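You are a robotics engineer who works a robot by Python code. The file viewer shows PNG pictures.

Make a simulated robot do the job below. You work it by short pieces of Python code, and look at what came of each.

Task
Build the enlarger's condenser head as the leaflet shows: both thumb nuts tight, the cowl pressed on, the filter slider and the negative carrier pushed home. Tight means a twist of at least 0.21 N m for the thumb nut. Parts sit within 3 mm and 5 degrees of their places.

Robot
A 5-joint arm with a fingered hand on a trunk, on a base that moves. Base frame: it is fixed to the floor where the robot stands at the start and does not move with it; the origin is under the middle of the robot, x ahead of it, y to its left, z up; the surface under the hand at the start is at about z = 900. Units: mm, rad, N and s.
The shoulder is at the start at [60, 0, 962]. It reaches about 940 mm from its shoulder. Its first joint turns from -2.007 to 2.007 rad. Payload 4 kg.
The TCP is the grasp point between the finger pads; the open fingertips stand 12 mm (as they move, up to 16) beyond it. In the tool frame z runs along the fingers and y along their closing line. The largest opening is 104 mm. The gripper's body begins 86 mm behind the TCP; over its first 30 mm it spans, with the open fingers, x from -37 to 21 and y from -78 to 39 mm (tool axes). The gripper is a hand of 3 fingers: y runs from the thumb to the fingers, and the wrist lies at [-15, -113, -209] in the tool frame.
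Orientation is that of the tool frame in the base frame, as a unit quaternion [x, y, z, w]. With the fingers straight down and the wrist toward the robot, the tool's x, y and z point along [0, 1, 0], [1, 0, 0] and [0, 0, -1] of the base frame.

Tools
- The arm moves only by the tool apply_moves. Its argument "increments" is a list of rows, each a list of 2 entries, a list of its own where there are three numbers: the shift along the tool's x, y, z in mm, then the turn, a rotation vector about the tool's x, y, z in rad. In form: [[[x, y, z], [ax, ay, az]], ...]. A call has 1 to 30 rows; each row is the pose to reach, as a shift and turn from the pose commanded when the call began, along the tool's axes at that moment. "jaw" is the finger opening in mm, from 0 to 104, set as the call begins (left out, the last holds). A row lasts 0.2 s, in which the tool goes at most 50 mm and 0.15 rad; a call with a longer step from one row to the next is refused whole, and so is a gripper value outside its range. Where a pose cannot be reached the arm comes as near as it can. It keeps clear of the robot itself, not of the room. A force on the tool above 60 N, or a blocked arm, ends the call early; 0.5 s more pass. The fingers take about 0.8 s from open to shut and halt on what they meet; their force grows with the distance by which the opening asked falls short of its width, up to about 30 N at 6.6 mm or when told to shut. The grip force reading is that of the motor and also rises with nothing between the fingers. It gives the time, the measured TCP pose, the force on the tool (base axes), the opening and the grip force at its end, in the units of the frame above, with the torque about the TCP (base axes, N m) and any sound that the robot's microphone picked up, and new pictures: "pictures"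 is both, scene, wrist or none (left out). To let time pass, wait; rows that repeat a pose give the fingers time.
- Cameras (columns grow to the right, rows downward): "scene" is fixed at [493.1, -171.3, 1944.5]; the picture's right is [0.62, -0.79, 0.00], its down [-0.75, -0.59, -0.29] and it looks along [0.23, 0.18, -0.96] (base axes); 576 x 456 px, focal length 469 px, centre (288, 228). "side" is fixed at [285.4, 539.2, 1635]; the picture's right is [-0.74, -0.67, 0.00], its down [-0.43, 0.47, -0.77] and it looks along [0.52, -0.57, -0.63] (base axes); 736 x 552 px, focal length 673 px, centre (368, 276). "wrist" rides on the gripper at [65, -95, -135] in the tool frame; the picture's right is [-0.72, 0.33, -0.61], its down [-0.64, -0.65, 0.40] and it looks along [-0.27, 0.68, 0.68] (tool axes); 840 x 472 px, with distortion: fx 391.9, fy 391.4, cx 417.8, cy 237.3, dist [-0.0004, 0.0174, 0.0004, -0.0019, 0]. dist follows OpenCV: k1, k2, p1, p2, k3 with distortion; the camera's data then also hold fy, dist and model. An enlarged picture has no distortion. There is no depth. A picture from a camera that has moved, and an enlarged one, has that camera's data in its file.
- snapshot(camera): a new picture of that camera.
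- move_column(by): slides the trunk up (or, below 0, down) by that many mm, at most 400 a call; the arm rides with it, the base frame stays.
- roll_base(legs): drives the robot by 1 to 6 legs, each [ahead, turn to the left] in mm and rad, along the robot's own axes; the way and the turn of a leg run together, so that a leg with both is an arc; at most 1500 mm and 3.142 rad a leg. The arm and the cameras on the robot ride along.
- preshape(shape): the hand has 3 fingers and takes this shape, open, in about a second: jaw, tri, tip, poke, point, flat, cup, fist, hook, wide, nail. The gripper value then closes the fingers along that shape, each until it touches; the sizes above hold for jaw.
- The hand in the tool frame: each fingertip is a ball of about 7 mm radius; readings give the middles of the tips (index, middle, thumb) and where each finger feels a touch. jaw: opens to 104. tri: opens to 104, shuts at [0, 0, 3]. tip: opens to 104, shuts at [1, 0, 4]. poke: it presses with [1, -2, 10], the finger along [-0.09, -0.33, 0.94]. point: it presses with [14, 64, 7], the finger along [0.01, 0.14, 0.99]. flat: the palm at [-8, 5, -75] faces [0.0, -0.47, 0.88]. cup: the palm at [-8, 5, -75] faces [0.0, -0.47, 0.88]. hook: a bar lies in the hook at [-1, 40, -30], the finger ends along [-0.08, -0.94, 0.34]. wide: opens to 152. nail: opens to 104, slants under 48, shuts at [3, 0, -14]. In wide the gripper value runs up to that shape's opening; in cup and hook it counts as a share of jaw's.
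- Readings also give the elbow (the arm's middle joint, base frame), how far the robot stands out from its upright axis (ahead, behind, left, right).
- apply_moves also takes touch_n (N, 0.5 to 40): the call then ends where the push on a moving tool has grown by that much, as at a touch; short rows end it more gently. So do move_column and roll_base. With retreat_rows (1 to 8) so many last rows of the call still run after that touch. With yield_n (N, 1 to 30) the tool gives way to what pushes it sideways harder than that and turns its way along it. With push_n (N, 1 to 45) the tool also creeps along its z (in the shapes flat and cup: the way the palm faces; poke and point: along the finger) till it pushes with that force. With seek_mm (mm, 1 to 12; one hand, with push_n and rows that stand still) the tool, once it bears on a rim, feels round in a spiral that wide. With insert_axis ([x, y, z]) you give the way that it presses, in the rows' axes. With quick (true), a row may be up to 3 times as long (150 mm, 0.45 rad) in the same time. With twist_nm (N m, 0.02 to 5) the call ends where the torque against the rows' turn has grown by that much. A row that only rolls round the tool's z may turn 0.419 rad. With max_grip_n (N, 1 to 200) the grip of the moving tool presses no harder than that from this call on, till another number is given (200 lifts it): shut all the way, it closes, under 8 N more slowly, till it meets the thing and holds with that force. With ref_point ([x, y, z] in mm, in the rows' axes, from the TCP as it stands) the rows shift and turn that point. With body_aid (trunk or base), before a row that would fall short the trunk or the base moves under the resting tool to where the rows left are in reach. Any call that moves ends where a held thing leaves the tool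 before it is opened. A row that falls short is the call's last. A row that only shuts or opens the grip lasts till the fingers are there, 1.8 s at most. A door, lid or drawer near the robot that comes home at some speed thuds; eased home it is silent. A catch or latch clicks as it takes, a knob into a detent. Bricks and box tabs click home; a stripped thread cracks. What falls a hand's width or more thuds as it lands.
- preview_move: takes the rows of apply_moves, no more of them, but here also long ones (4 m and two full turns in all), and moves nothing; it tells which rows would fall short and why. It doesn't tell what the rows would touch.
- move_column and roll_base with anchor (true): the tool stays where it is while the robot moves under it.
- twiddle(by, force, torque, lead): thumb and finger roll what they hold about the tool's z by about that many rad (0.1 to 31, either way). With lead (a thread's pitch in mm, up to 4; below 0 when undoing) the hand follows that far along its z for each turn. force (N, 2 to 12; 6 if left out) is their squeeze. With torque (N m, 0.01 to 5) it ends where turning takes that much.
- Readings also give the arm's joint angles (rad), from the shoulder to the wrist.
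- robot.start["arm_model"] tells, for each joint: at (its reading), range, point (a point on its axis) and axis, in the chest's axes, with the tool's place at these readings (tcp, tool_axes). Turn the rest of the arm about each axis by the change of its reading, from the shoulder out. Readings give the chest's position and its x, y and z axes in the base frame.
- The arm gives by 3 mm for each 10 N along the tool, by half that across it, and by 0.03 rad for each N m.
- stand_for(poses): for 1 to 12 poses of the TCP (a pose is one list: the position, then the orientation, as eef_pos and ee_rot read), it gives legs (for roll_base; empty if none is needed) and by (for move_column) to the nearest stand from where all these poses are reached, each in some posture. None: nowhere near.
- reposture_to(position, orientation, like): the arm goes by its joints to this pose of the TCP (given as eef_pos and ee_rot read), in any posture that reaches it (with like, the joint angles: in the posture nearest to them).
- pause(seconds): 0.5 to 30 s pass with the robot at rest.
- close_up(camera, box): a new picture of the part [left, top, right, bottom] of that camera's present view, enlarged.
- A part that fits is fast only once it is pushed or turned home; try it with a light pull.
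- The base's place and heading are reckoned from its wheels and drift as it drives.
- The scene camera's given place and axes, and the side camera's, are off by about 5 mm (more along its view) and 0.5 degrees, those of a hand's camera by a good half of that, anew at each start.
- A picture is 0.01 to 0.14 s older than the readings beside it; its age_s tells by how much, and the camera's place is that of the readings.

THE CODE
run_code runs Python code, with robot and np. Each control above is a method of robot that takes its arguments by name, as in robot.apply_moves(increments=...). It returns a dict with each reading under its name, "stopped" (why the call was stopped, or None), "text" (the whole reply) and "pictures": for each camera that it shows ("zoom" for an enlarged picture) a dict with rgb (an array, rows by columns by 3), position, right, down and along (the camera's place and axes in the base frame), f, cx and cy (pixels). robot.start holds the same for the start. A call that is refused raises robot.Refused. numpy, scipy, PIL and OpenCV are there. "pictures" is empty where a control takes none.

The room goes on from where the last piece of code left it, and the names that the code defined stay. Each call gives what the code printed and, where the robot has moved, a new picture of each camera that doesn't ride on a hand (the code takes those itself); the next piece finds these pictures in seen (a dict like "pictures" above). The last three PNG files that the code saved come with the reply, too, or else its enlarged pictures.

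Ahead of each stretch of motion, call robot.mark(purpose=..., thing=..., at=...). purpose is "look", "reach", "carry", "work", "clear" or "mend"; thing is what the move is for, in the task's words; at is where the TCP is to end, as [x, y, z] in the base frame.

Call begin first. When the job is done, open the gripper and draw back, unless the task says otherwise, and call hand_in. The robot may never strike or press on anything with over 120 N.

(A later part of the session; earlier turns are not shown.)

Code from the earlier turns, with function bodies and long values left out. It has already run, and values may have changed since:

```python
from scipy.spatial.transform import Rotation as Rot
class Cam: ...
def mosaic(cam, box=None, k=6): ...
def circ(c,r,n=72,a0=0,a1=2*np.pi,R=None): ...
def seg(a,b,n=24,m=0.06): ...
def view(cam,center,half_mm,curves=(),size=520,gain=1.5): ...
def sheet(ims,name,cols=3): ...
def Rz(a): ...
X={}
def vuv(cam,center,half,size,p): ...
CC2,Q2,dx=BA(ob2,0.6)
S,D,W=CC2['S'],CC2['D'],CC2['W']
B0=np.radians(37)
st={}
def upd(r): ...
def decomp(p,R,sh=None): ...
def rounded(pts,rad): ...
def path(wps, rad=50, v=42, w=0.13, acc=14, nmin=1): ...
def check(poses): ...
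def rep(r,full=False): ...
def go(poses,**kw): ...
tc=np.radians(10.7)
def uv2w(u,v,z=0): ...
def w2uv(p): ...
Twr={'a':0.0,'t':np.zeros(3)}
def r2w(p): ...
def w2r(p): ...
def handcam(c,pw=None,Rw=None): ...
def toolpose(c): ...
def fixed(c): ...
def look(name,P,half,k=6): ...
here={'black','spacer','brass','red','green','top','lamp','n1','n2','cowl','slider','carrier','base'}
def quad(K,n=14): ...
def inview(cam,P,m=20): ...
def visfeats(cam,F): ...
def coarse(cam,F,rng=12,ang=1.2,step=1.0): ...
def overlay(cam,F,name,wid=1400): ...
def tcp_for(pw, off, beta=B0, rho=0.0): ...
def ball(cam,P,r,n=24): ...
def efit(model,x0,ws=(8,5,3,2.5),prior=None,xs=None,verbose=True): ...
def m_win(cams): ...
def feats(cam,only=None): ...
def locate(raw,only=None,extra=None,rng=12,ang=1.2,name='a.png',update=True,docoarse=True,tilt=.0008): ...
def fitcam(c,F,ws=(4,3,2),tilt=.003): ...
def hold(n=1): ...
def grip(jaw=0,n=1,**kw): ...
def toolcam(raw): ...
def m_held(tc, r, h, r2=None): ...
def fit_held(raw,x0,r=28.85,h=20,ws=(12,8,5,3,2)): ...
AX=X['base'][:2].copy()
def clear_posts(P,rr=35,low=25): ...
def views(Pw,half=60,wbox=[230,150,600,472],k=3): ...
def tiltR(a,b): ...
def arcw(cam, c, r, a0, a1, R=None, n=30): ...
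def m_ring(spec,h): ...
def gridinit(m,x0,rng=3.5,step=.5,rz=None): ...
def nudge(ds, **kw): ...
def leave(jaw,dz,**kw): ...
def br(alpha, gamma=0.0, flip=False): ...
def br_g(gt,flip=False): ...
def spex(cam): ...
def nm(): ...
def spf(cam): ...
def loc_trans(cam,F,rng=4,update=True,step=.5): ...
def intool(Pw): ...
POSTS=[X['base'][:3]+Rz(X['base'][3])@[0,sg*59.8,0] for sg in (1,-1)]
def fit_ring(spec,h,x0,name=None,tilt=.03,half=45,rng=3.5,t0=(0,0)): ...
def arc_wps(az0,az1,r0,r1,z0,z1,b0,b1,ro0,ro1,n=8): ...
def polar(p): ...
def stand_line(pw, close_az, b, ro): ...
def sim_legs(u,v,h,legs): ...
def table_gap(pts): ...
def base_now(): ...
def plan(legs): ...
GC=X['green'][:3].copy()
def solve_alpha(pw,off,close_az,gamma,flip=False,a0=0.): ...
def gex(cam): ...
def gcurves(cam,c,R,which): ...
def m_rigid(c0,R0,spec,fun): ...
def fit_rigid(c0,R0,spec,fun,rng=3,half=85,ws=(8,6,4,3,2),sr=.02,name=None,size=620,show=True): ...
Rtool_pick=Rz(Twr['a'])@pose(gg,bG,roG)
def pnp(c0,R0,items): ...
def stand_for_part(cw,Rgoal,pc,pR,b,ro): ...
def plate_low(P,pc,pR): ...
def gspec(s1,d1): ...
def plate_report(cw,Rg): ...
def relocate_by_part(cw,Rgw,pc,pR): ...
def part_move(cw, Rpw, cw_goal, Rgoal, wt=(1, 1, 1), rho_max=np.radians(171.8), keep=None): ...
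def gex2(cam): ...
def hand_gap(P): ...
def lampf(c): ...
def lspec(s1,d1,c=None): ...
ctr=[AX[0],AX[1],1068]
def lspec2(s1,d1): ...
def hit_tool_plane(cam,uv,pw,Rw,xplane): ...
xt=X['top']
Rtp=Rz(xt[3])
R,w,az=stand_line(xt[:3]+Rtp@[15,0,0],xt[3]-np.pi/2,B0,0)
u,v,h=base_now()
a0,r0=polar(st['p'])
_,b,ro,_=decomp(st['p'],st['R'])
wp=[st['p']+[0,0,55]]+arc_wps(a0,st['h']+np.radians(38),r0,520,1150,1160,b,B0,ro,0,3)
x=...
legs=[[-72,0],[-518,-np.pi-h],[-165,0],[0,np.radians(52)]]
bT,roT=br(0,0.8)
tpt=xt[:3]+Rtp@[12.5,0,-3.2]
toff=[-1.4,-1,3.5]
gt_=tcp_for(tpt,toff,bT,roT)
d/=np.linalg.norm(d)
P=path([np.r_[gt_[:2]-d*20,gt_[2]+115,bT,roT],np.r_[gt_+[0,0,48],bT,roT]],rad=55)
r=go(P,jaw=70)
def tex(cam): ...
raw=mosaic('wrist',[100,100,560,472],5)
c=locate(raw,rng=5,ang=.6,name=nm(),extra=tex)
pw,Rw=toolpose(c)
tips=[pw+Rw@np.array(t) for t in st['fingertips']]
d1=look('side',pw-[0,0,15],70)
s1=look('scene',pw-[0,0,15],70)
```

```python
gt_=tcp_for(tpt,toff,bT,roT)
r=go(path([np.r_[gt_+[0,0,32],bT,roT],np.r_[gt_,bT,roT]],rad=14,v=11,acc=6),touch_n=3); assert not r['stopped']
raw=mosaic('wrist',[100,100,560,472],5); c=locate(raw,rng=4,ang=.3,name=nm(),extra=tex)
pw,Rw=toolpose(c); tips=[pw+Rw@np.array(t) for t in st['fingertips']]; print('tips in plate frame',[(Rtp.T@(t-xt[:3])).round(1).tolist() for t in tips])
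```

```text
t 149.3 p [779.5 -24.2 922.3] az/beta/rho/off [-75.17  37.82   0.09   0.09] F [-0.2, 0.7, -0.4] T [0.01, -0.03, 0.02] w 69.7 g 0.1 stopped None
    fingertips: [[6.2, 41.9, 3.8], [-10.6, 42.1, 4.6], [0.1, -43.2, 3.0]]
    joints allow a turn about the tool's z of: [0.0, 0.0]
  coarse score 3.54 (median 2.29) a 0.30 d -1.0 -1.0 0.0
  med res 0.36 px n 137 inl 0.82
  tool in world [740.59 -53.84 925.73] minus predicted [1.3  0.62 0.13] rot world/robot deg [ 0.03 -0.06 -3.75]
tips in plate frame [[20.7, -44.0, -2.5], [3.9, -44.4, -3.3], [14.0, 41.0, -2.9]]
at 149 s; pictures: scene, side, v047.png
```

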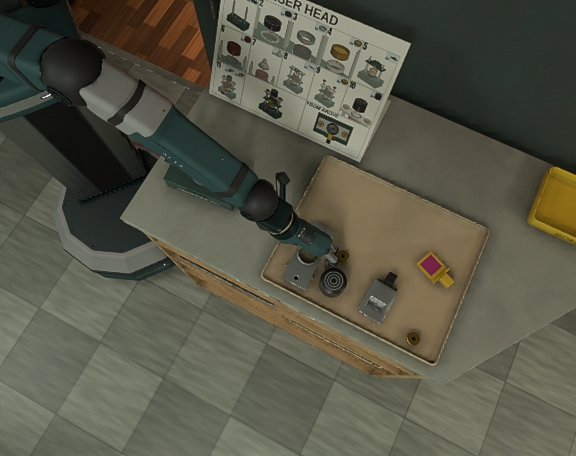

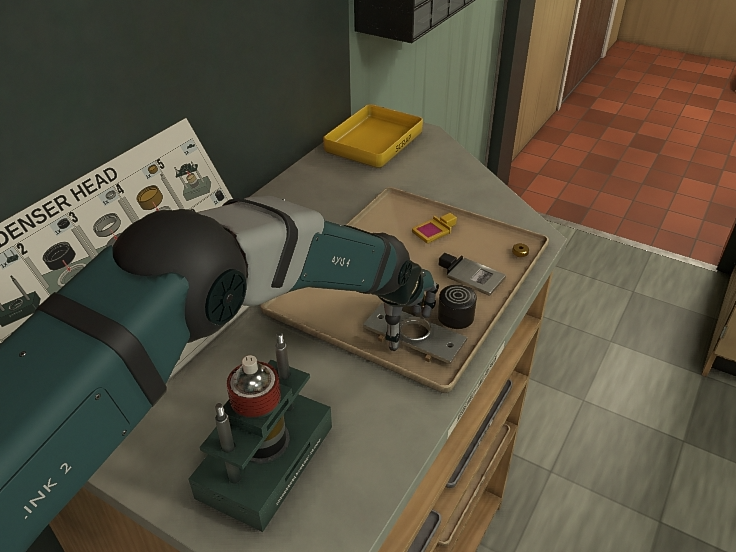

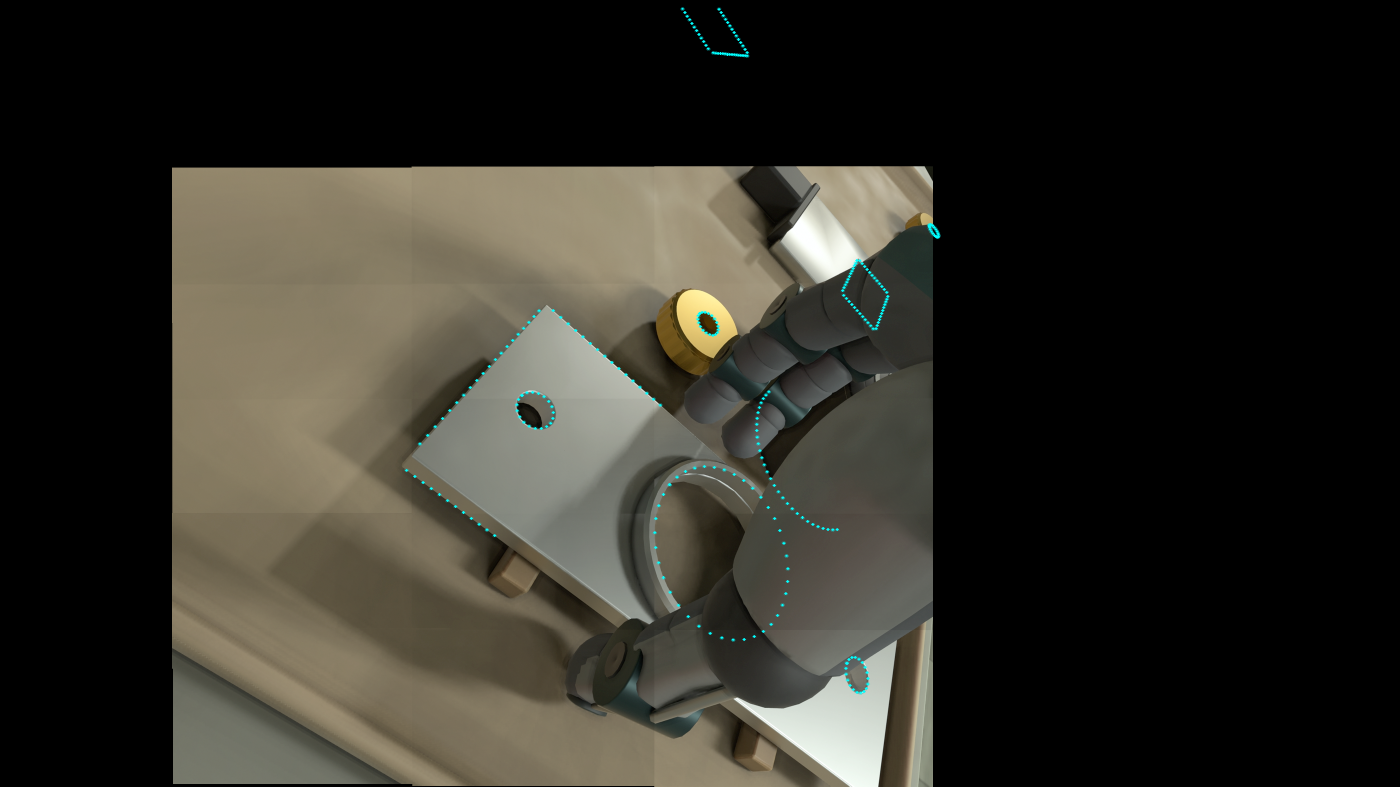

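```python
r=grip(0,n=2,max_grip_n=22); assert 44<st['gripper_width']<58
here.discard('top'); robot.mark(purpose='carry',thing='top plate',at=w2r([AX[0],AX[1],1070]).tolist())
Tpick=Rz(Twr['a'])@st['R']
p=st['p']; a0,r0=polar(p); q=np.r_[st['sh'][:2]+560*np.array([np.cos(a0),np.sin(a0)]),1165]
P=path([p+[0,0,150],q],rad=90,v=40,acc=9); assert check(P)
TR=Tpick.T@Rtp; Tc=Rw.T@(xt[:3]-pw); print(plate_low(P,Tc,TR))
r=go(P)
LT=74.7; WT=28.8
def tcurves(cam,c,R,which):
    T=lambda P:np.asarray(P)@R.T+c; o=[]; lc=Cam(R.T@(cam.pos-c),cam.R@R,cam.f,cam.cx,cam.cy)
    for w in which:
        if w=='h+': o.append(T(circ([59.81,0,0],4.85,24)))
        elif w=='h-': o.append(T(circ([-59.81,0,0],4.85,24)))
        elif w[0]=='col': o.append(T(arcw(lc,np.array([0,0,6.3]),22.47,w[1],w[2])))
        else: o.append(T(seg(w[0],w[1],16)))
    return o
twspec=['h+',([LT,-WT,0],[LT,WT,0]),([LT,-WT,0],[25,-WT,0]),([LT,WT,-6],[25,WT,-6]),('col',-130,-30),([-LT,WT,-6],[-45,WT,-6]),([-LT,WT,0],[-LT,18,0])]
raw=mosaic('wrist',[100,100,560,472],5)
Tc2,TR2=fit_rigid(Tc,TR,[(toolcam(raw),twspec)],tcurves,rng=3,size=1000,half=95,ws=(14,10,8,6,4,3,2)); print(Tc,Tc2,np.degrees(Rot.from_matrix(TR2@TR.T).as_rotvec()))
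```

```text
t 150.7 p [779.2 -24.2 922.3] az/beta/rho/off [-75.19  37.94   0.06   0.09] F [0.1, 0.6, -0.5] T [0.0, -0.01, 0.03] w 50.6 g 21.7 stopped None
    mean force: [0.1, 0.04, -0.16]
    fingertips: [[5.8, 32.4, 3.8], [-10.8, 31.8, 3.2], [-0.1, -34.8, 3.3]]
    touch: [[6.5, 28.5, 3.7], [-11.1, 28.1, 4.3], [0.1, -30.6, 3.2]]
    joints allow a turn about the tool's z of: [0.0, 0.0]
rows 13 ok jmin [-0.68  0.32  1.02  0.23  0.  ] jmax [-0.67  1.23  1.92  0.34  0.  ] dmax 642
[258. 248. 235. 220. 201. 179. 153. 125.  99.  83.  78.  79.  80.]
t 153.8 p [ 727.9  158.2 1166.6] az/beta/rho/off [-75.41  37.8   -0.06  -0.08] F [0.5, 0.3, -1.4] T [-0.01, -0.07, -0.03] w 49.1 g 22.0 stopped None
    fingertips: [[5.8, 32.4, 3.8], [-10.8, 31.8, 3.2], [-0.1, -34.8, 3.3]]
    touch: [[6.6, 28.2, 3.7], [-12.0, 27.5, 3.6], [-0.4, -30.2, 2.7]]
    joints allow a turn about the tool's z of: [0.0, 0.0]
  med res 0.41 px n 89 inl 0.69
[-14.16  -2.24   0.63] [-13.89  -2.13  -2.68] [0.46 0.24 0.1 ]
at 154 s; pictures: scene, side, v048.png
```

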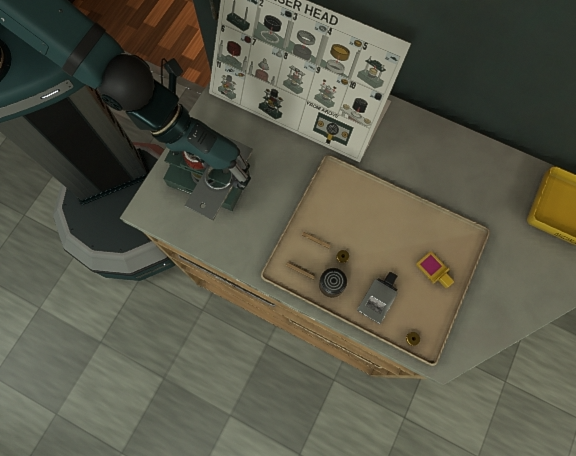

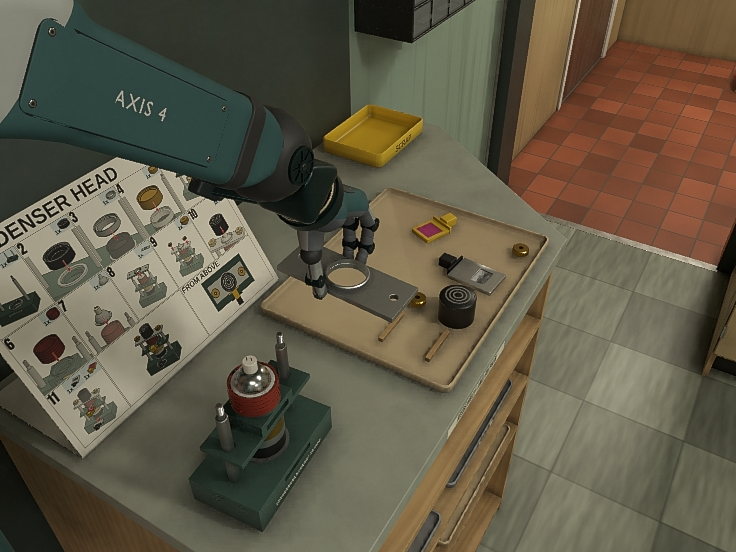

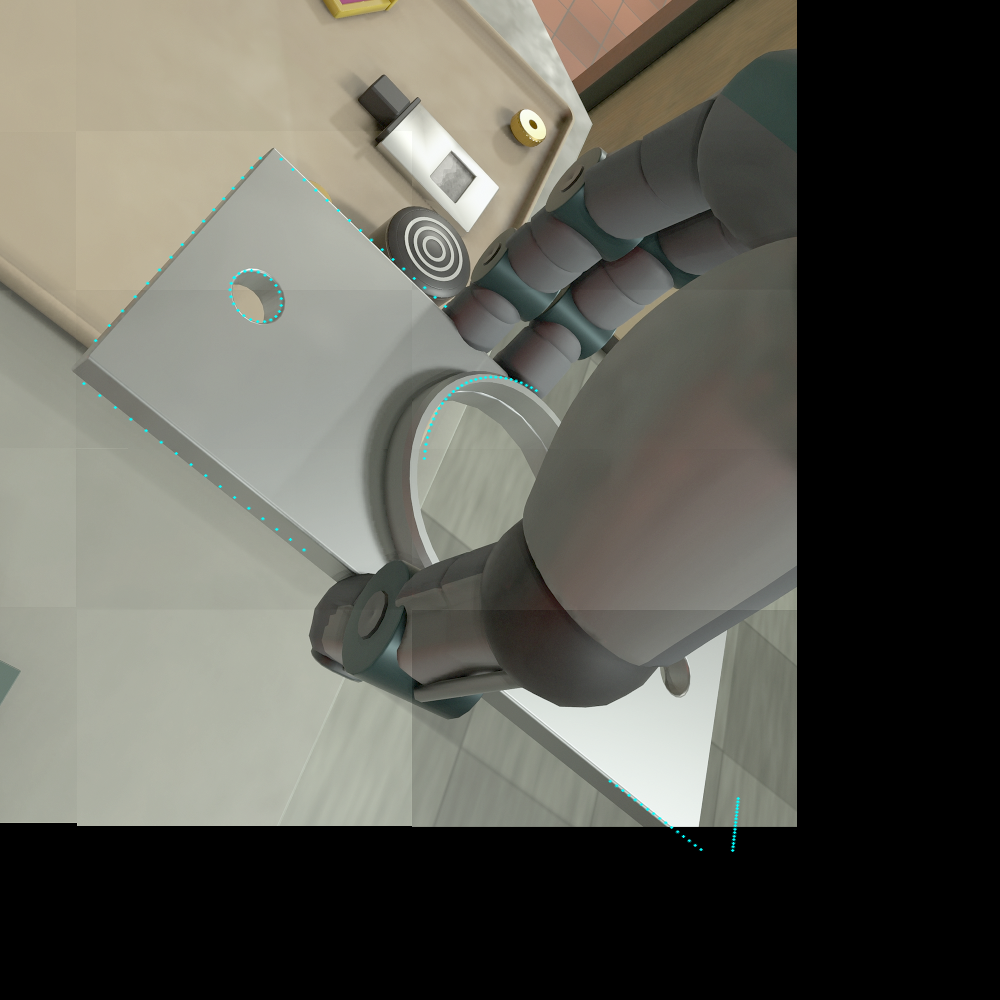

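```python
tcam=toolcam(raw)
items=[(tcam,P,vuv(tcam,Tc2,95,1000,q)) for P,q in [([LT,-WT,0],(274,148)),([LT,WT,0],(87,358)),([LT,WT,-6],(74,371)),([59.81,0,0],(257,296)),([-59.81,0,0],(674,674))]]
c1,R1=pnp(Tc,TR,items)
twspec=['h+',([LT,-WT,0],[LT,WT,0]),([LT,-WT,0],[25,-WT,0]),([LT,WT,-6],[25,WT,-6]),('col',-130,-30),([-60,WT,-6],[-25,WT,-6]),([-LT,WT-4,0],[-LT,-3,0])]
Tc2,TR2=fit_rigid(c1,R1,[(tcam,twspec)],tcurves,rng=0,size=1000,half=95,ws=(14,10,8,6,4,3,2)); print(Tc,Tc2,np.degrees(Rot.from_matrix(TR2@TR.T).as_rotvec()))
```

```text
pnp rms 2.660368350697471
  med res 0.15 px n 118 inl 0.83
[-14.16  -2.24   0.63] [-14.48  -1.4    1.87] [-0.67  3.64  0.08]
at 154 s; pictures: v049.png
```

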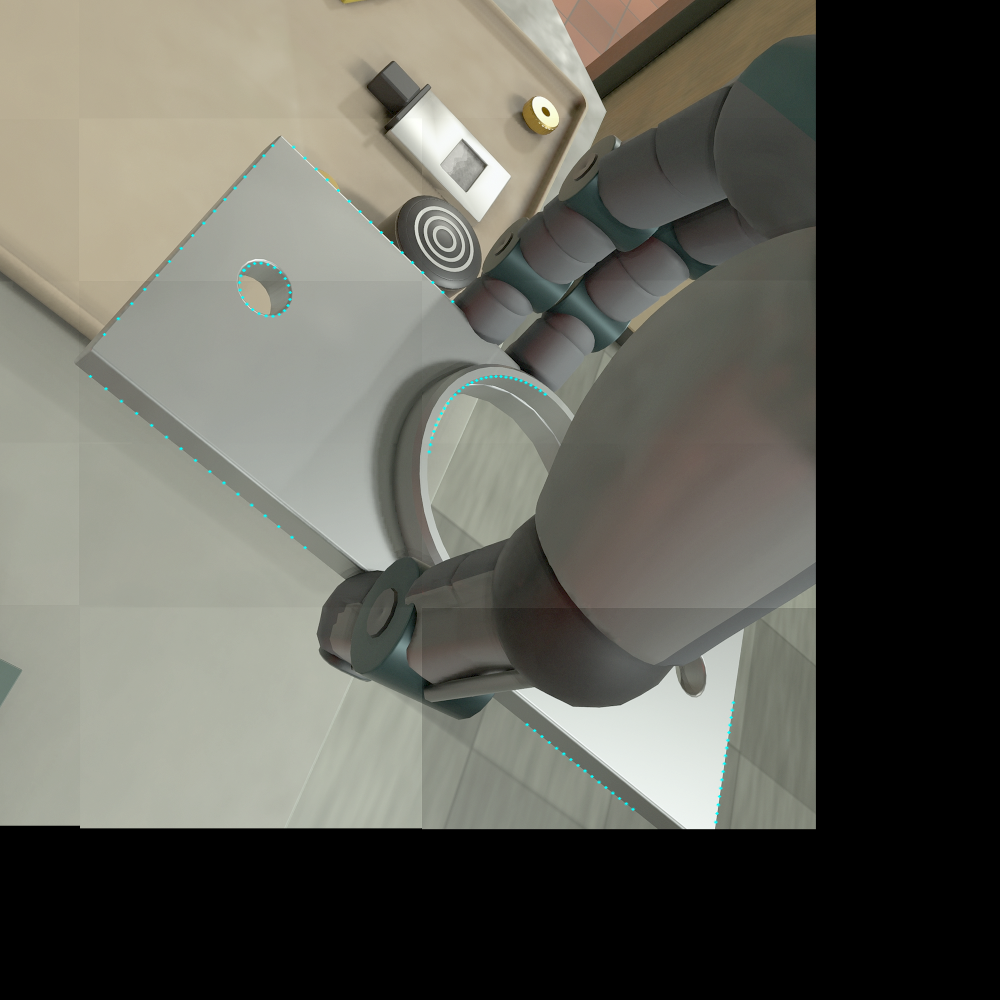

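```python
r=upd(robot.pause(seconds=1.5)); rep(r)
raw=mosaic('wrist',[100,100,560,472],5)
Tc3,TR3=fit_rigid(Tc2,TR2,[(toolcam(raw),twspec)],tcurves,rng=0,size=700,half=95,ws=(14,10,8,6,4,3,2)); print(Tc3,np.degrees(Rot.from_matrix(TR3@TR.T).as_rotvec()))
```

```text
t 155.3 p [ 727.9  158.2 1166.6] az/beta/rho/off [-75.41  37.8   -0.06  -0.08] F [-0.3, 0.2, -1.8] T [-0.03, -0.02, 0.0] w 49.1 g 21.8 stopped None
    mean force: [0.12, 0.05, -1.28]
    fingertips: [[5.8, 32.4, 3.8], [-10.8, 31.8, 3.2], [-0.1, -34.8, 3.3]]
    touch: [[6.4, 28.6, 4.4], [-11.5, 28.3, 4.1], [-0.1, -29.7, 3.5]]
  med res 0.20 px n 117 inl 0.78
[-14.49  -1.35   1.94] [-0.76  3.57  0.11]
at 155 s; pictures: scene, side, v050.png
```

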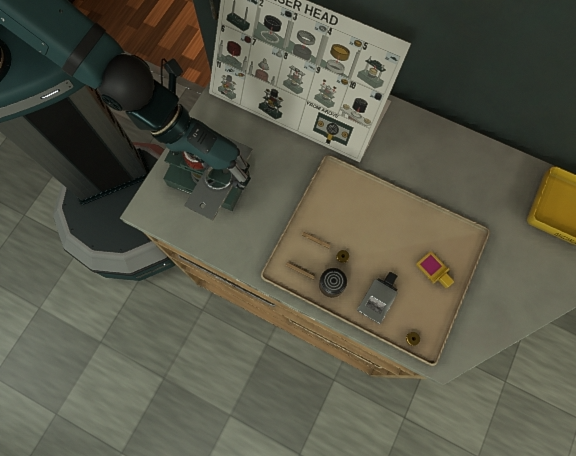

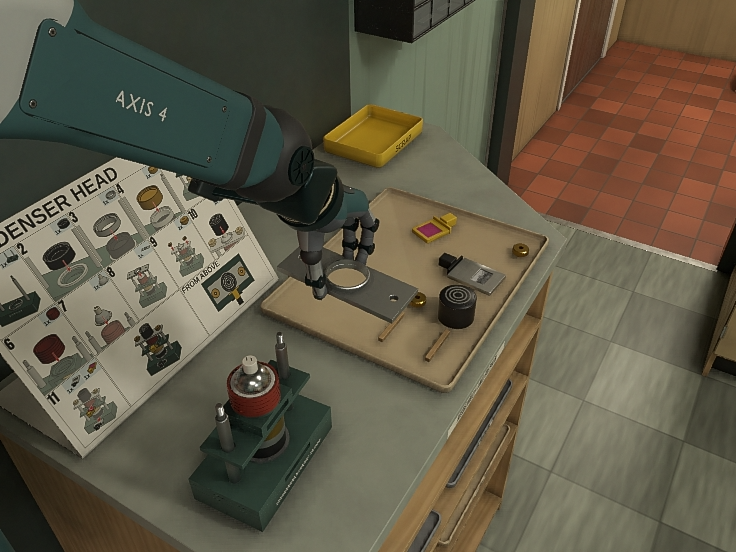

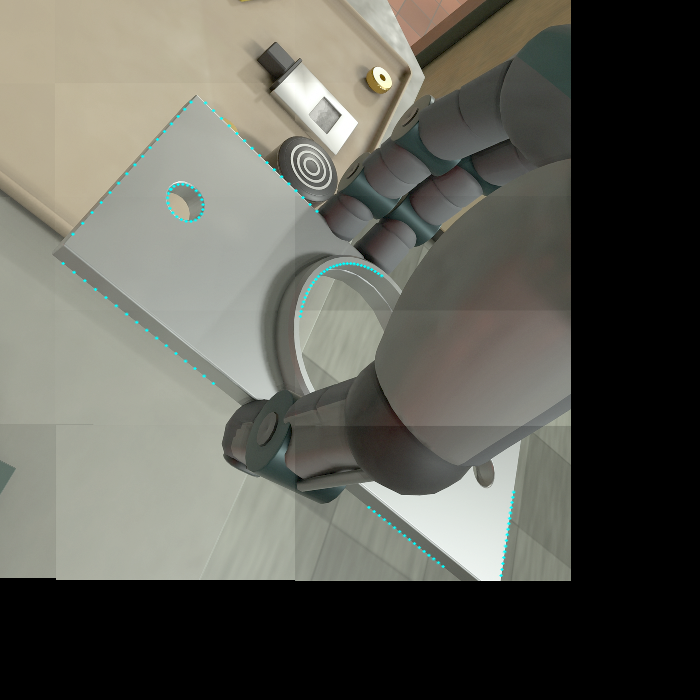

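```python
RGOAL2=Rz(X['base'][3]+np.pi/2)
gt=-TR3[:,2]; bT2,roT2=br_g(gt); print(np.degrees([bT2,roT2]))
p_,R_,w,az=stand_for_part([AX[0],AX[1],1069],RGOAL2,Tc3,TR3,bT2,roT2)
wu=w2uv(w); a=az-tc; t=(wu[0]-240)/np.cos(a); shF=wu[:2]-t*np.array([np.cos(a),np.sin(a)]); print('az table',np.degrees(a),'shoulder',shF,t)
u,v,h=base_now(); print(u,v,np.degrees(h))
# last time this return ended 14 mm nearer the bench and 10 mm farther on than planned
Rr=335; l2=u-Rr-226; l4=(v-Rr)-(shF[1]+60)-8
legs=[[0,-np.pi-h],[l2,0],[Rr*np.pi/2,np.pi/2],[l4,0]]; print(legs); pts=plan(legs)
r=upd(robot.roll_base(legs=legs)); rep(r); print(base_now()[:2],np.degrees(base_now()[2]))
raw=mosaic('wrist',[0,0,560,472],4); c=locate(raw,only=here-{'base'},rng=25,ang=2.4,name=nm())
print(base_now()[:2],np.degrees(base_now()[2]),w2uv(r2w(st['sh'])))
Tc3,TR3=fit_rigid(Tc3,TR3,[(toolcam(raw),twspec)],tcurves,rng=0,size=700,half=95,ws=(14,10,8,6,4,3,2)); print(Tc3,np.degrees(Rot.from_matrix(TR3@TR.T).as_rotvec()))
```

```text
[37.31 -5.72]
az table 0.8628838666003089 shoulder [240.   100.74] 408.45830013839895
734.5213621605293 605.2733089307271 -128.33557688260063
[[0, np.float64(-0.9017142895420918)], [np.float64(173.5213621605293), 0], [526.2167694762903, 1.5707963267948966], [np.float64(101.53172247370674), 0]]
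end [225.98 168.72] -90.0 shoulder [225.98 108.72] gap 27
t 164.3 p [ 671.9 -193.6 1165.1] az/beta/rho/off [-38.47  37.72   0.17   0.08] F [-0.2, -0.4, -1.9] T [-0.04, -0.02, 0.02] w 47.6 g 22.5 stopped None
    fingertips: [[6.4, 31.3, 3.7], [-9.9, 30.4, 3.7], [-1.2, -35.1, 2.1]]
    touch: [[6.5, 28.4, 4.0], [-10.1, 28.9, 3.9], [0.4, -30.2, 3.1]]
    cut short: leg 3
(np.float64(223.80999832040922), np.float64(168.30132716923657)) -91.19633880694542
  coarse score 4.57 (median 1.96) a -0.60 d 0.0 -16.0 2.0
  med res 0.12 px n 141 inl 0.96
  tool in world [ 619.96 -200.47 1169.45] minus predicted [-2.17 15.37  0.92] rot world/robot deg [-0.02  0.   -3.3 ]
(np.float64(220.5967935898244), np.float64(181.02663449593317)) -90.74086614972232 [ 219.82  121.03 1254.15]
  med res 0.30 px n 129 inl 0.89
[-13.64  -1.89   0.59] [ 0.12  3.86 -0.66]
at 164 s; pictures: scene, side, v051.png, v052.png
```

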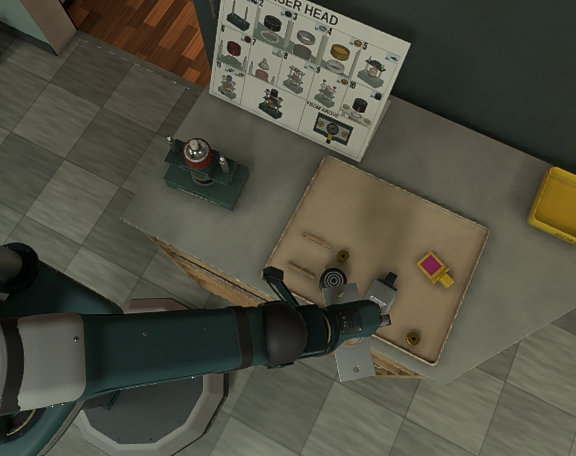

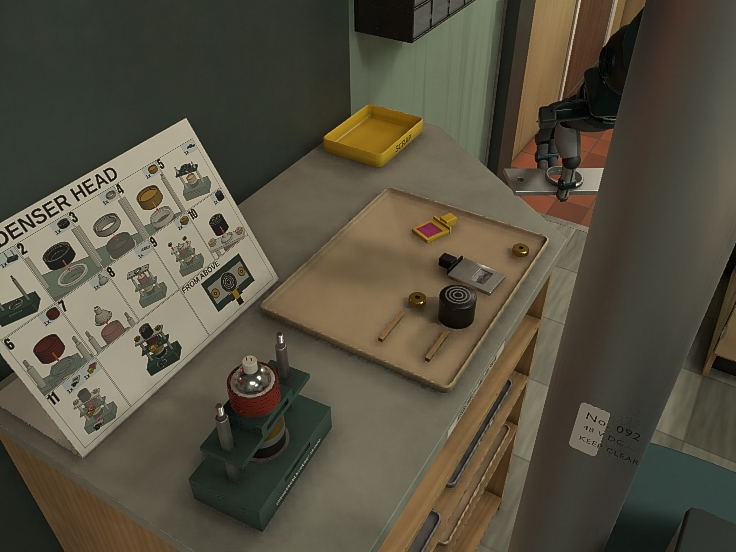

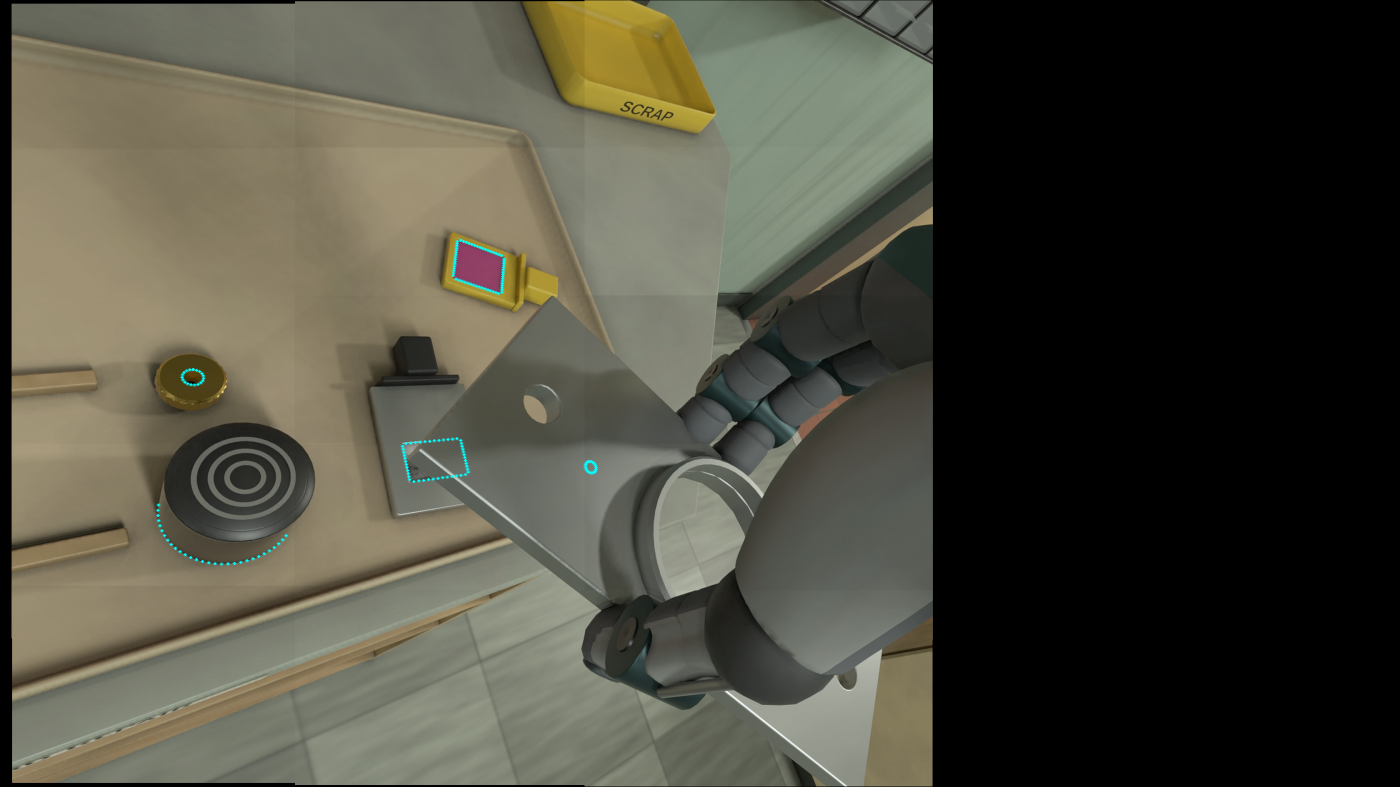

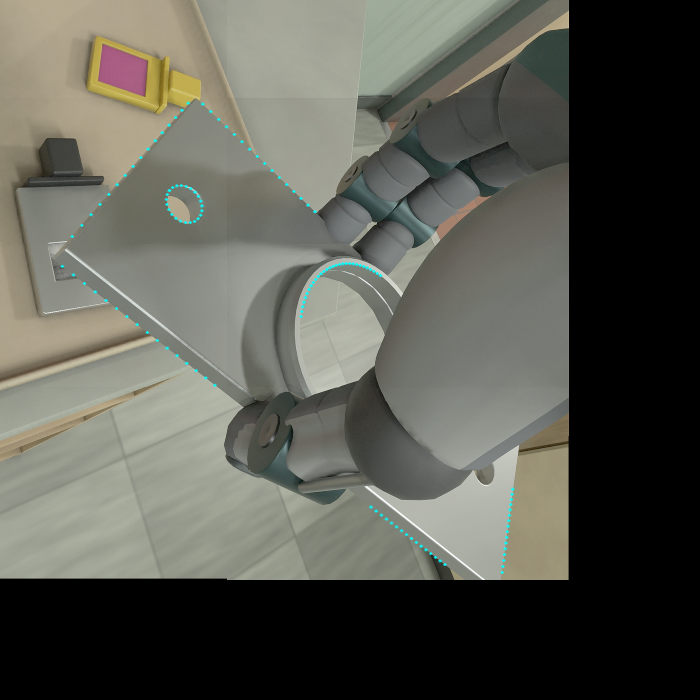

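```python
pw=r2w(st['p']); Rw=Rz(Twr['a'])@st['R']
d=part_move(pw+Rw@Tc3,Rw@TR3,np.r_[AX,1099],RGOAL2,wt=(1,1,8))
_,b,ro,_=decomp(st['p'],st['R']); g=st['p']+Rz(-Twr['a'])@d[:3]; b2,ro2=b+d[3],ro+d[4]
p=st['p']; mid=np.r_[(p+g)[:2]/2,1160,(b+b2)/2,(ro+ro2)/2]
P=path([mid,np.r_[g[:2],g[2]+45,b2,ro2],np.r_[g,b2,ro2]],rad=[60,30],v=38,acc=9); assert check(P); print(plate_low(P,Tc3,TR3))
r=go(P)
ctr=np.array([AX[0],AX[1],1095])
s1=look('scene',ctr,95); d1=look('side',ctr,95)
def tspec(s1,d1): return [(s1,['h-',([-LT,WT,-6],[-LT,-WT,-6]),([-LT,-WT,0],[-30,-WT,0]),([-LT,WT,-6],[-15,WT,-6])]),(d1,['h+',([LT,WT,-6],[LT,-WT,-6]),([LT,-WT,0],[30,-WT,0]),([LT,WT,-6],[30,WT,-6]),([-LT,WT,-6],[-30,WT,-6])])]
pw=r2w(st['p']); Rw=Rz(Twr['a'])@st['R']
def top_report(cw,Rg):
    rv=np.degrees(Rot.from_matrix(Rg@RGOAL2.T).as_rotvec()); print('centre',cw,'off',cw[:2]-AX,'part axes err',RGOAL2.T@rv,'hole offsets',[((cw+Rg@[s*59.81,0,-6])-c_)[:2].round(2).tolist() for s,c_ in zip((1,-1),POSTS)])
cw,Rtw=fit_rigid(pw+Rw@Tc3,Rw@TR3,tspec(s1,d1),tcurves,rng=6,size=900,half=92,ws=(12,8,6,4,3,2)); top_report(cw,Rtw)
```

```text
move [106.79 458.99 -70.92] [ 0.52 -7.65] left (part axes, deg) [ 0.09  0.82 -0.01]
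rows 17 ok jmin [-1.56  0.17  1.94  0.04 -0.13] jmax [-0.68  0.4   2.14  0.25  0.  ] dmax 455
[340. 324. 299. 267. 234. 202. 168. 134. 102.  79.  69.  64.  59.  54.  35.  18.   9.]
t 168.1 p [ 751.5  270.7 1094.1] az/beta/rho/off [12.71 38.22 -7.24 -0.05] F [0.0, 0.9, -1.0] T [0.02, -0.02, 0.03] w 47.6 g 22.4 stopped None
    fingertips: [[6.4, 31.3, 3.7], [-9.9, 30.4, 3.7], [0.4, -35.3, 3.1]]
    touch: [[6.1, 27.6, 3.9], [-9.6, 27.9, 3.9], [0.8, -30.3, 3.3]]
    joints allow a turn about the tool's z of: [0.0, 0.0]
  med res 0.18 px n 159 inl 0.97
centre [ 729.31  241.96 1094.83] off [ 0.76 -2.9 ] part axes err [-0.78  0.32 -0.71] hole offsets [[1.56, -2.71], [0.14, -3.11]]
at 168 s; pictures: scene, side, v053.png
```

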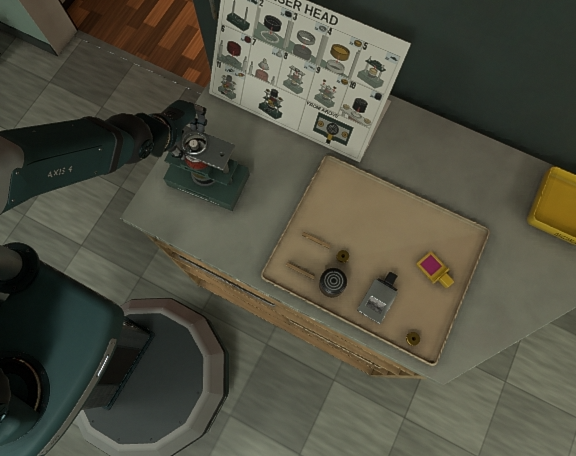

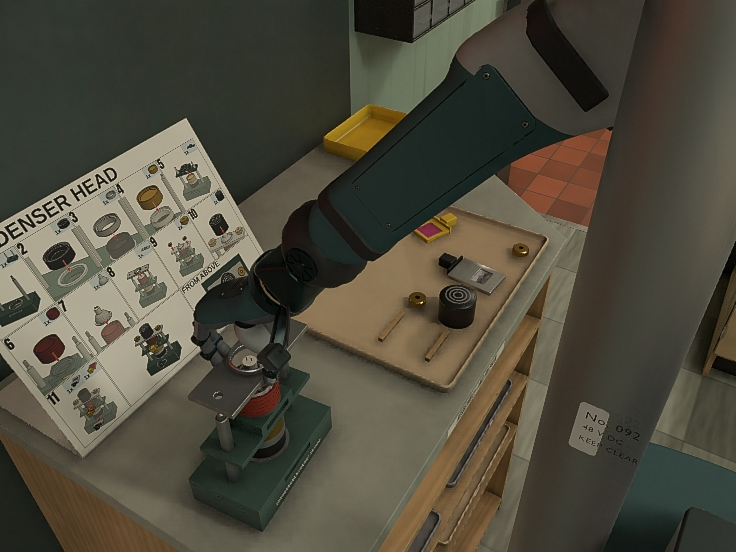

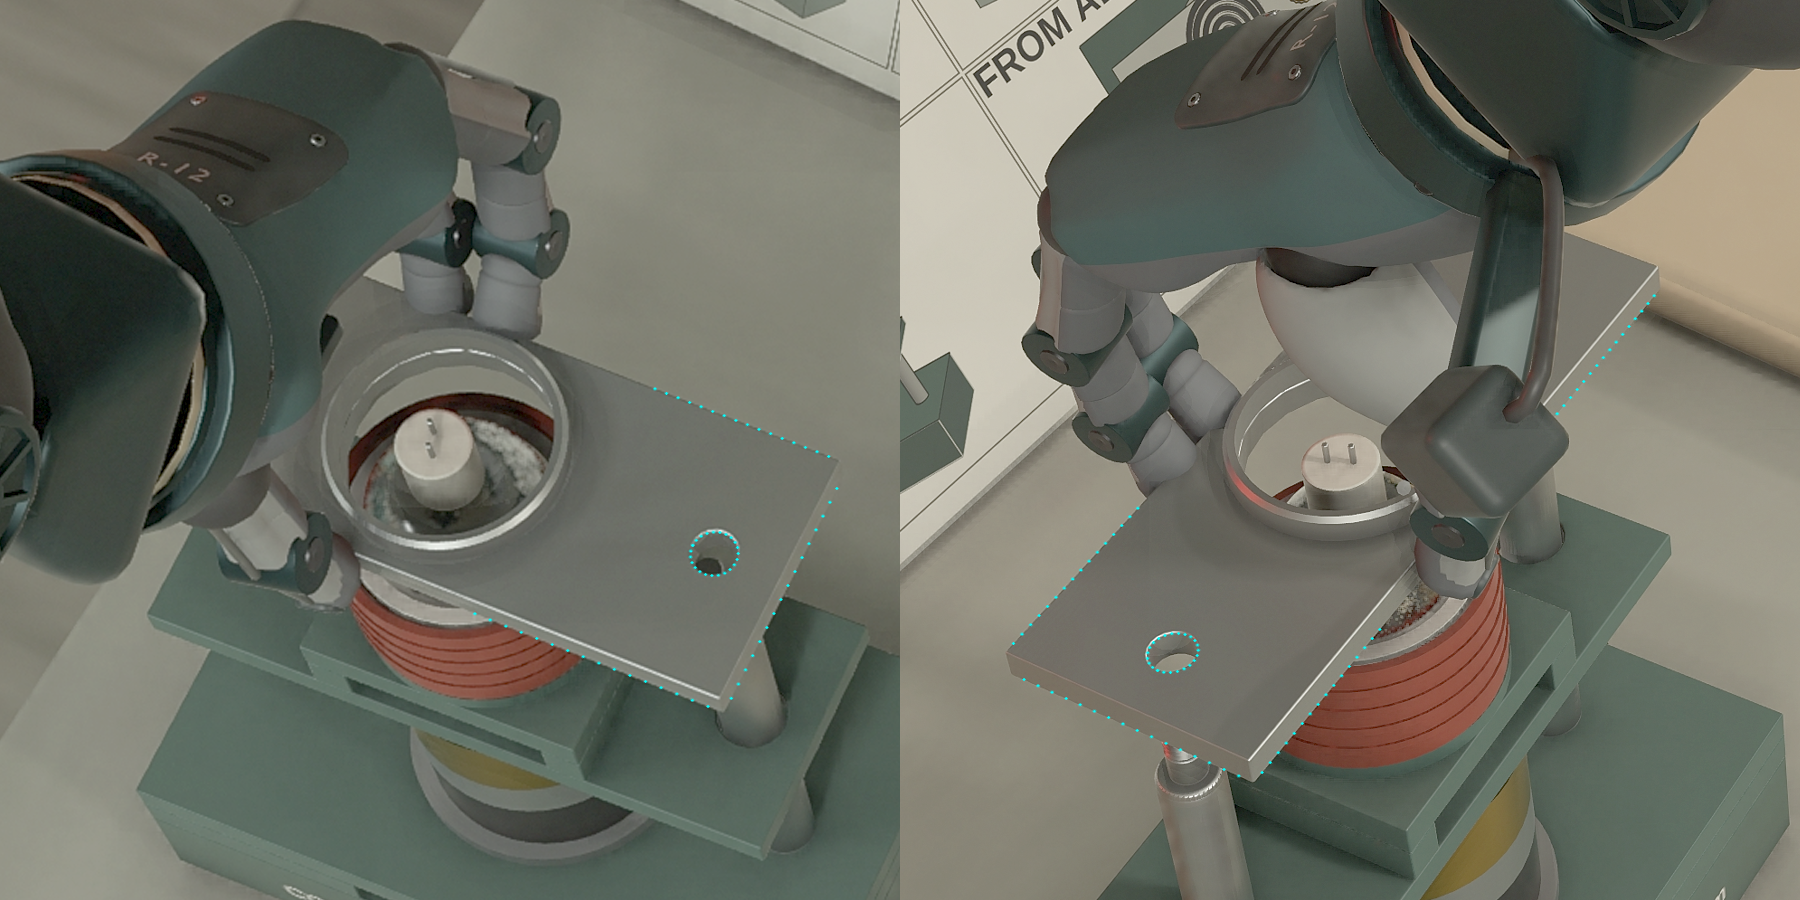

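```python
d=part_move(cw,Rtw,np.r_[AX,1084],RGOAL2,wt=(1,1,8))
rows=[np.r_[d[:2]*f,z,d[3:]*f] for f,z in [(.6,-1),(1,-2.5),(1,-4.5),(1,-6.5),(1,-8.7),(1,d[2])]]
r=nudge(rows,touch_n=4)
ctr=np.array([AX[0],AX[1],1084]); s1=look('scene',ctr,92); d1=look('side',ctr,92)
cw,Rtw=fit_rigid(np.r_[AX,1084],RGOAL2,tspec(s1,d1),tcurves,rng=3,size=900,half=90,ws=(12,8,6,4,3,2)); top_report(cw,Rtw)
```

```text
move [ -0.91   2.88 -10.9 ] [-0.82 -0.44] left (part axes, deg) [ 0.05  0.51 -0.01]
t 169.6 p [ 750.9  274.3 1081.9] az/beta/rho/off [13.15 37.34 -7.97 -0.05] F [0.0, -0.2, -0.8] T [0.04, 0.01, -0.02] w 47.6 g 22.0 stopped None
    fingertips: [[6.4, 31.3, 3.7], [-9.9, 30.4, 3.7], [0.4, -35.3, 3.1]]
    touch: [[5.8, 27.7, 4.2], [-9.8, 27.7, 4.1], [-0.8, -29.6, 3.3]]
    joints allow a turn about the tool's z of: [0.0, 0.0]
  med res 0.18 px n 160 inl 0.96
centre [ 728.04  244.93 1084.94] off [-0.51  0.07] part axes err [0.08 0.67 0.11] hole offsets [[-0.61, -0.03], [-0.39, 0.02]]
at 170 s; pictures: scene, side, v054.png
```

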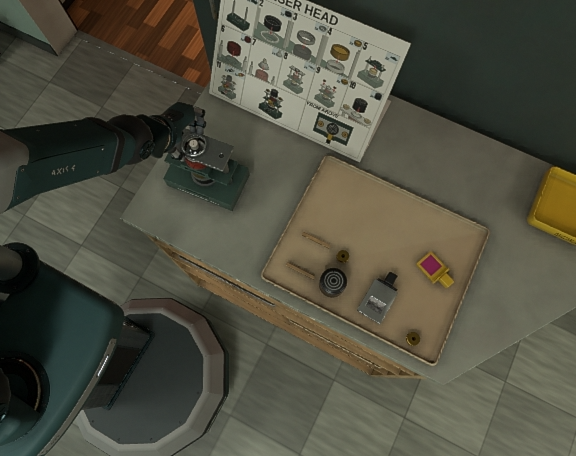

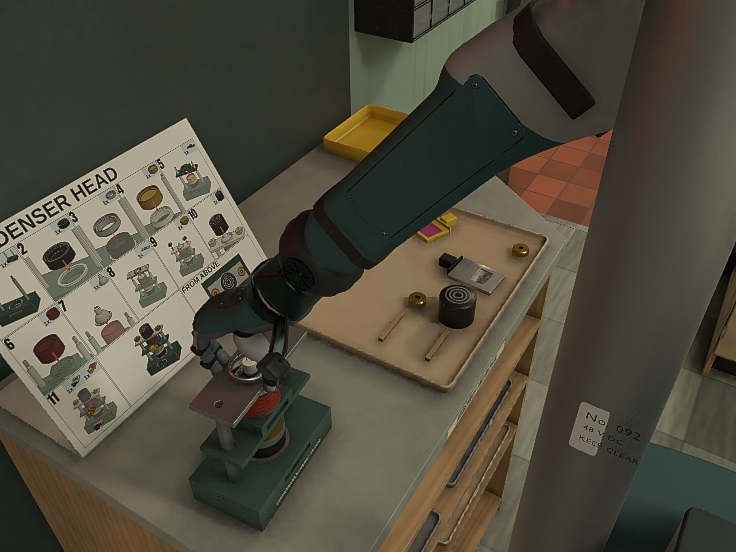

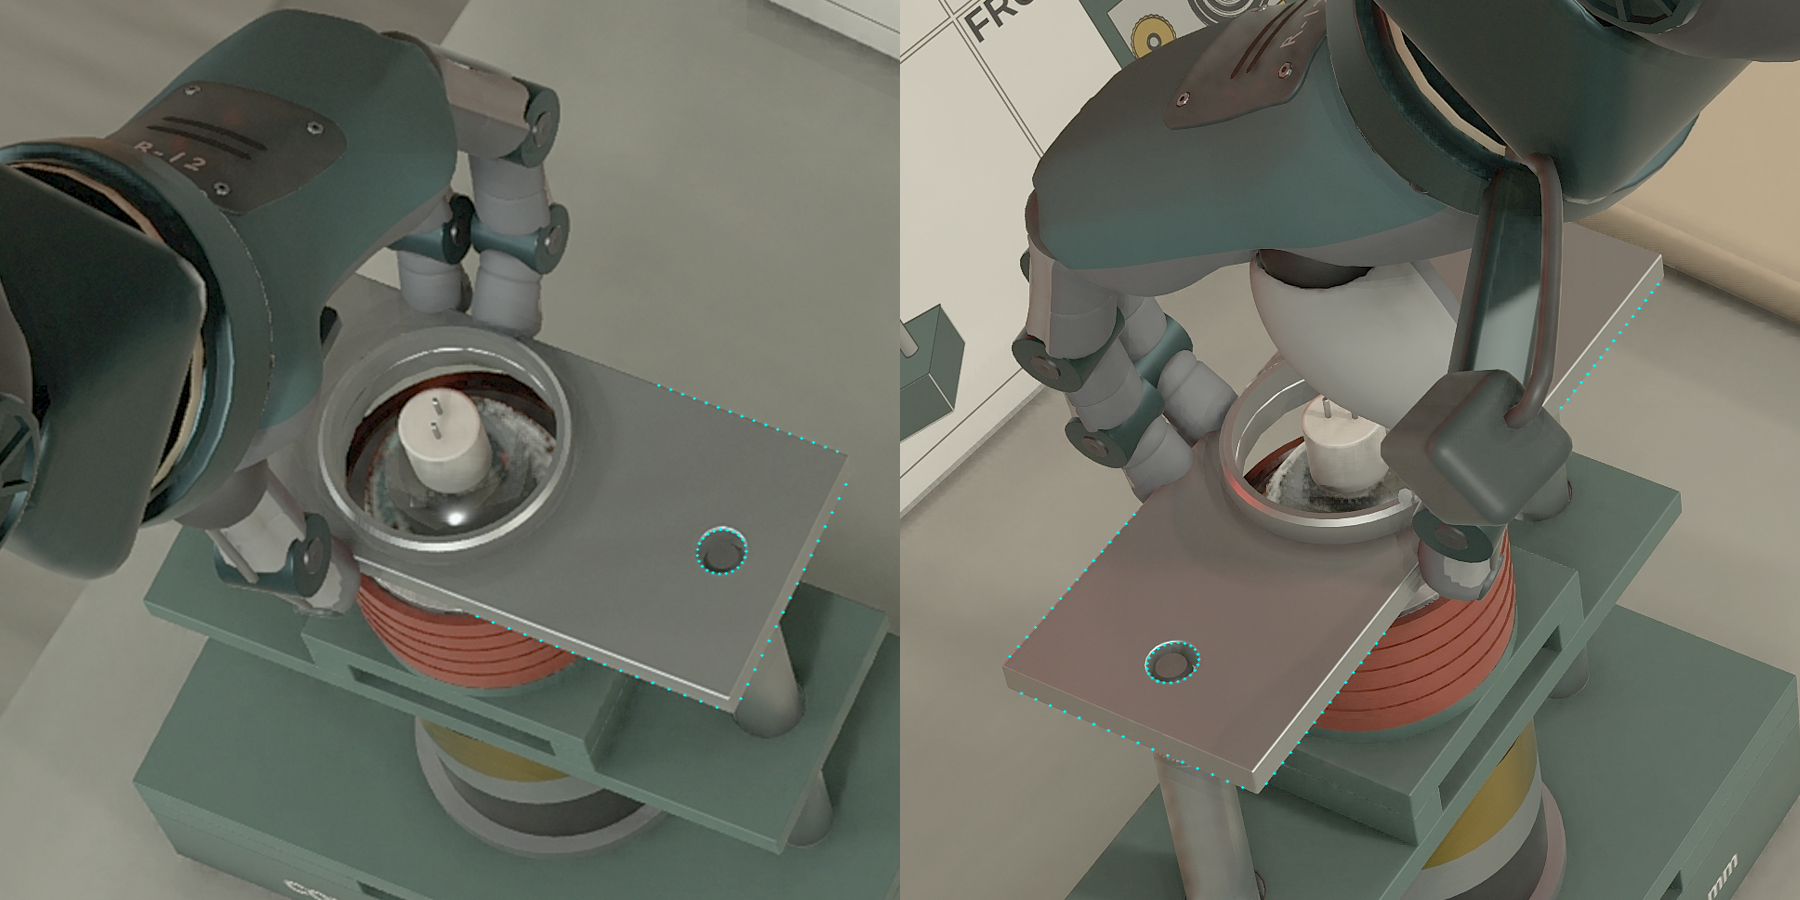

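```python
r=nudge([[.5,0,z] for z in (-2.5,-5.5,-8.5,-11,-13,-14.7,-16.1)],touch_n=6)
ctr=np.array([AX[0],AX[1],1069]); s1=look('scene',ctr,92); d1=look('side',ctr,92)
def tspec2(s1,d1): return [(s1,[([-LT,WT,-6],[-LT,-WT,-6]),([-LT,-WT,0],[-30,-WT,0]),([-LT,WT,-6],[-15,WT,-6])]),(d1,[([LT,WT,-6],[LT,-WT,-6]),([LT,-WT,0],[30,-WT,0]),([LT,WT,-6],[30,WT,-6]),([-LT,WT,-6],[-30,WT,-6])])]
cw,Rtw=fit_rigid(np.r_[AX,1069.3],RGOAL2,tspec2(s1,d1),tcurves,rng=2,size=900,half=90,ws=(8,6,4,3,2)); top_report(cw,Rtw)
```

```text
t 171.2 p [ 752.6  275.2 1067.9] az/beta/rho/off [13.21 37.34 -7.92 -0.09] F [-1.1, -0.9, -0.5] T [0.01, 0.0, -0.03] w 47.2 g 22.2 stopped None
    fingertips: [[6.4, 31.3, 3.7], [-9.9, 30.4, 3.7], [0.4, -35.3, 3.1]]
    touch: [[5.9, 27.9, 4.0], [-10.0, 27.5, 3.0], [0.4, -30.6, 2.7]]
    joints allow a turn about the tool's z of: [0.0, 0.0]
  med res 0.15 px n 112 inl 1.00
centre [ 729.01  245.59 1069.88] off [0.46 0.73] part axes err [ 0.07  0.33 -0.07] hole offsets [[0.53, 0.72], [0.39, 0.66]]
at 171 s; pictures: scene, side, v055.png
```

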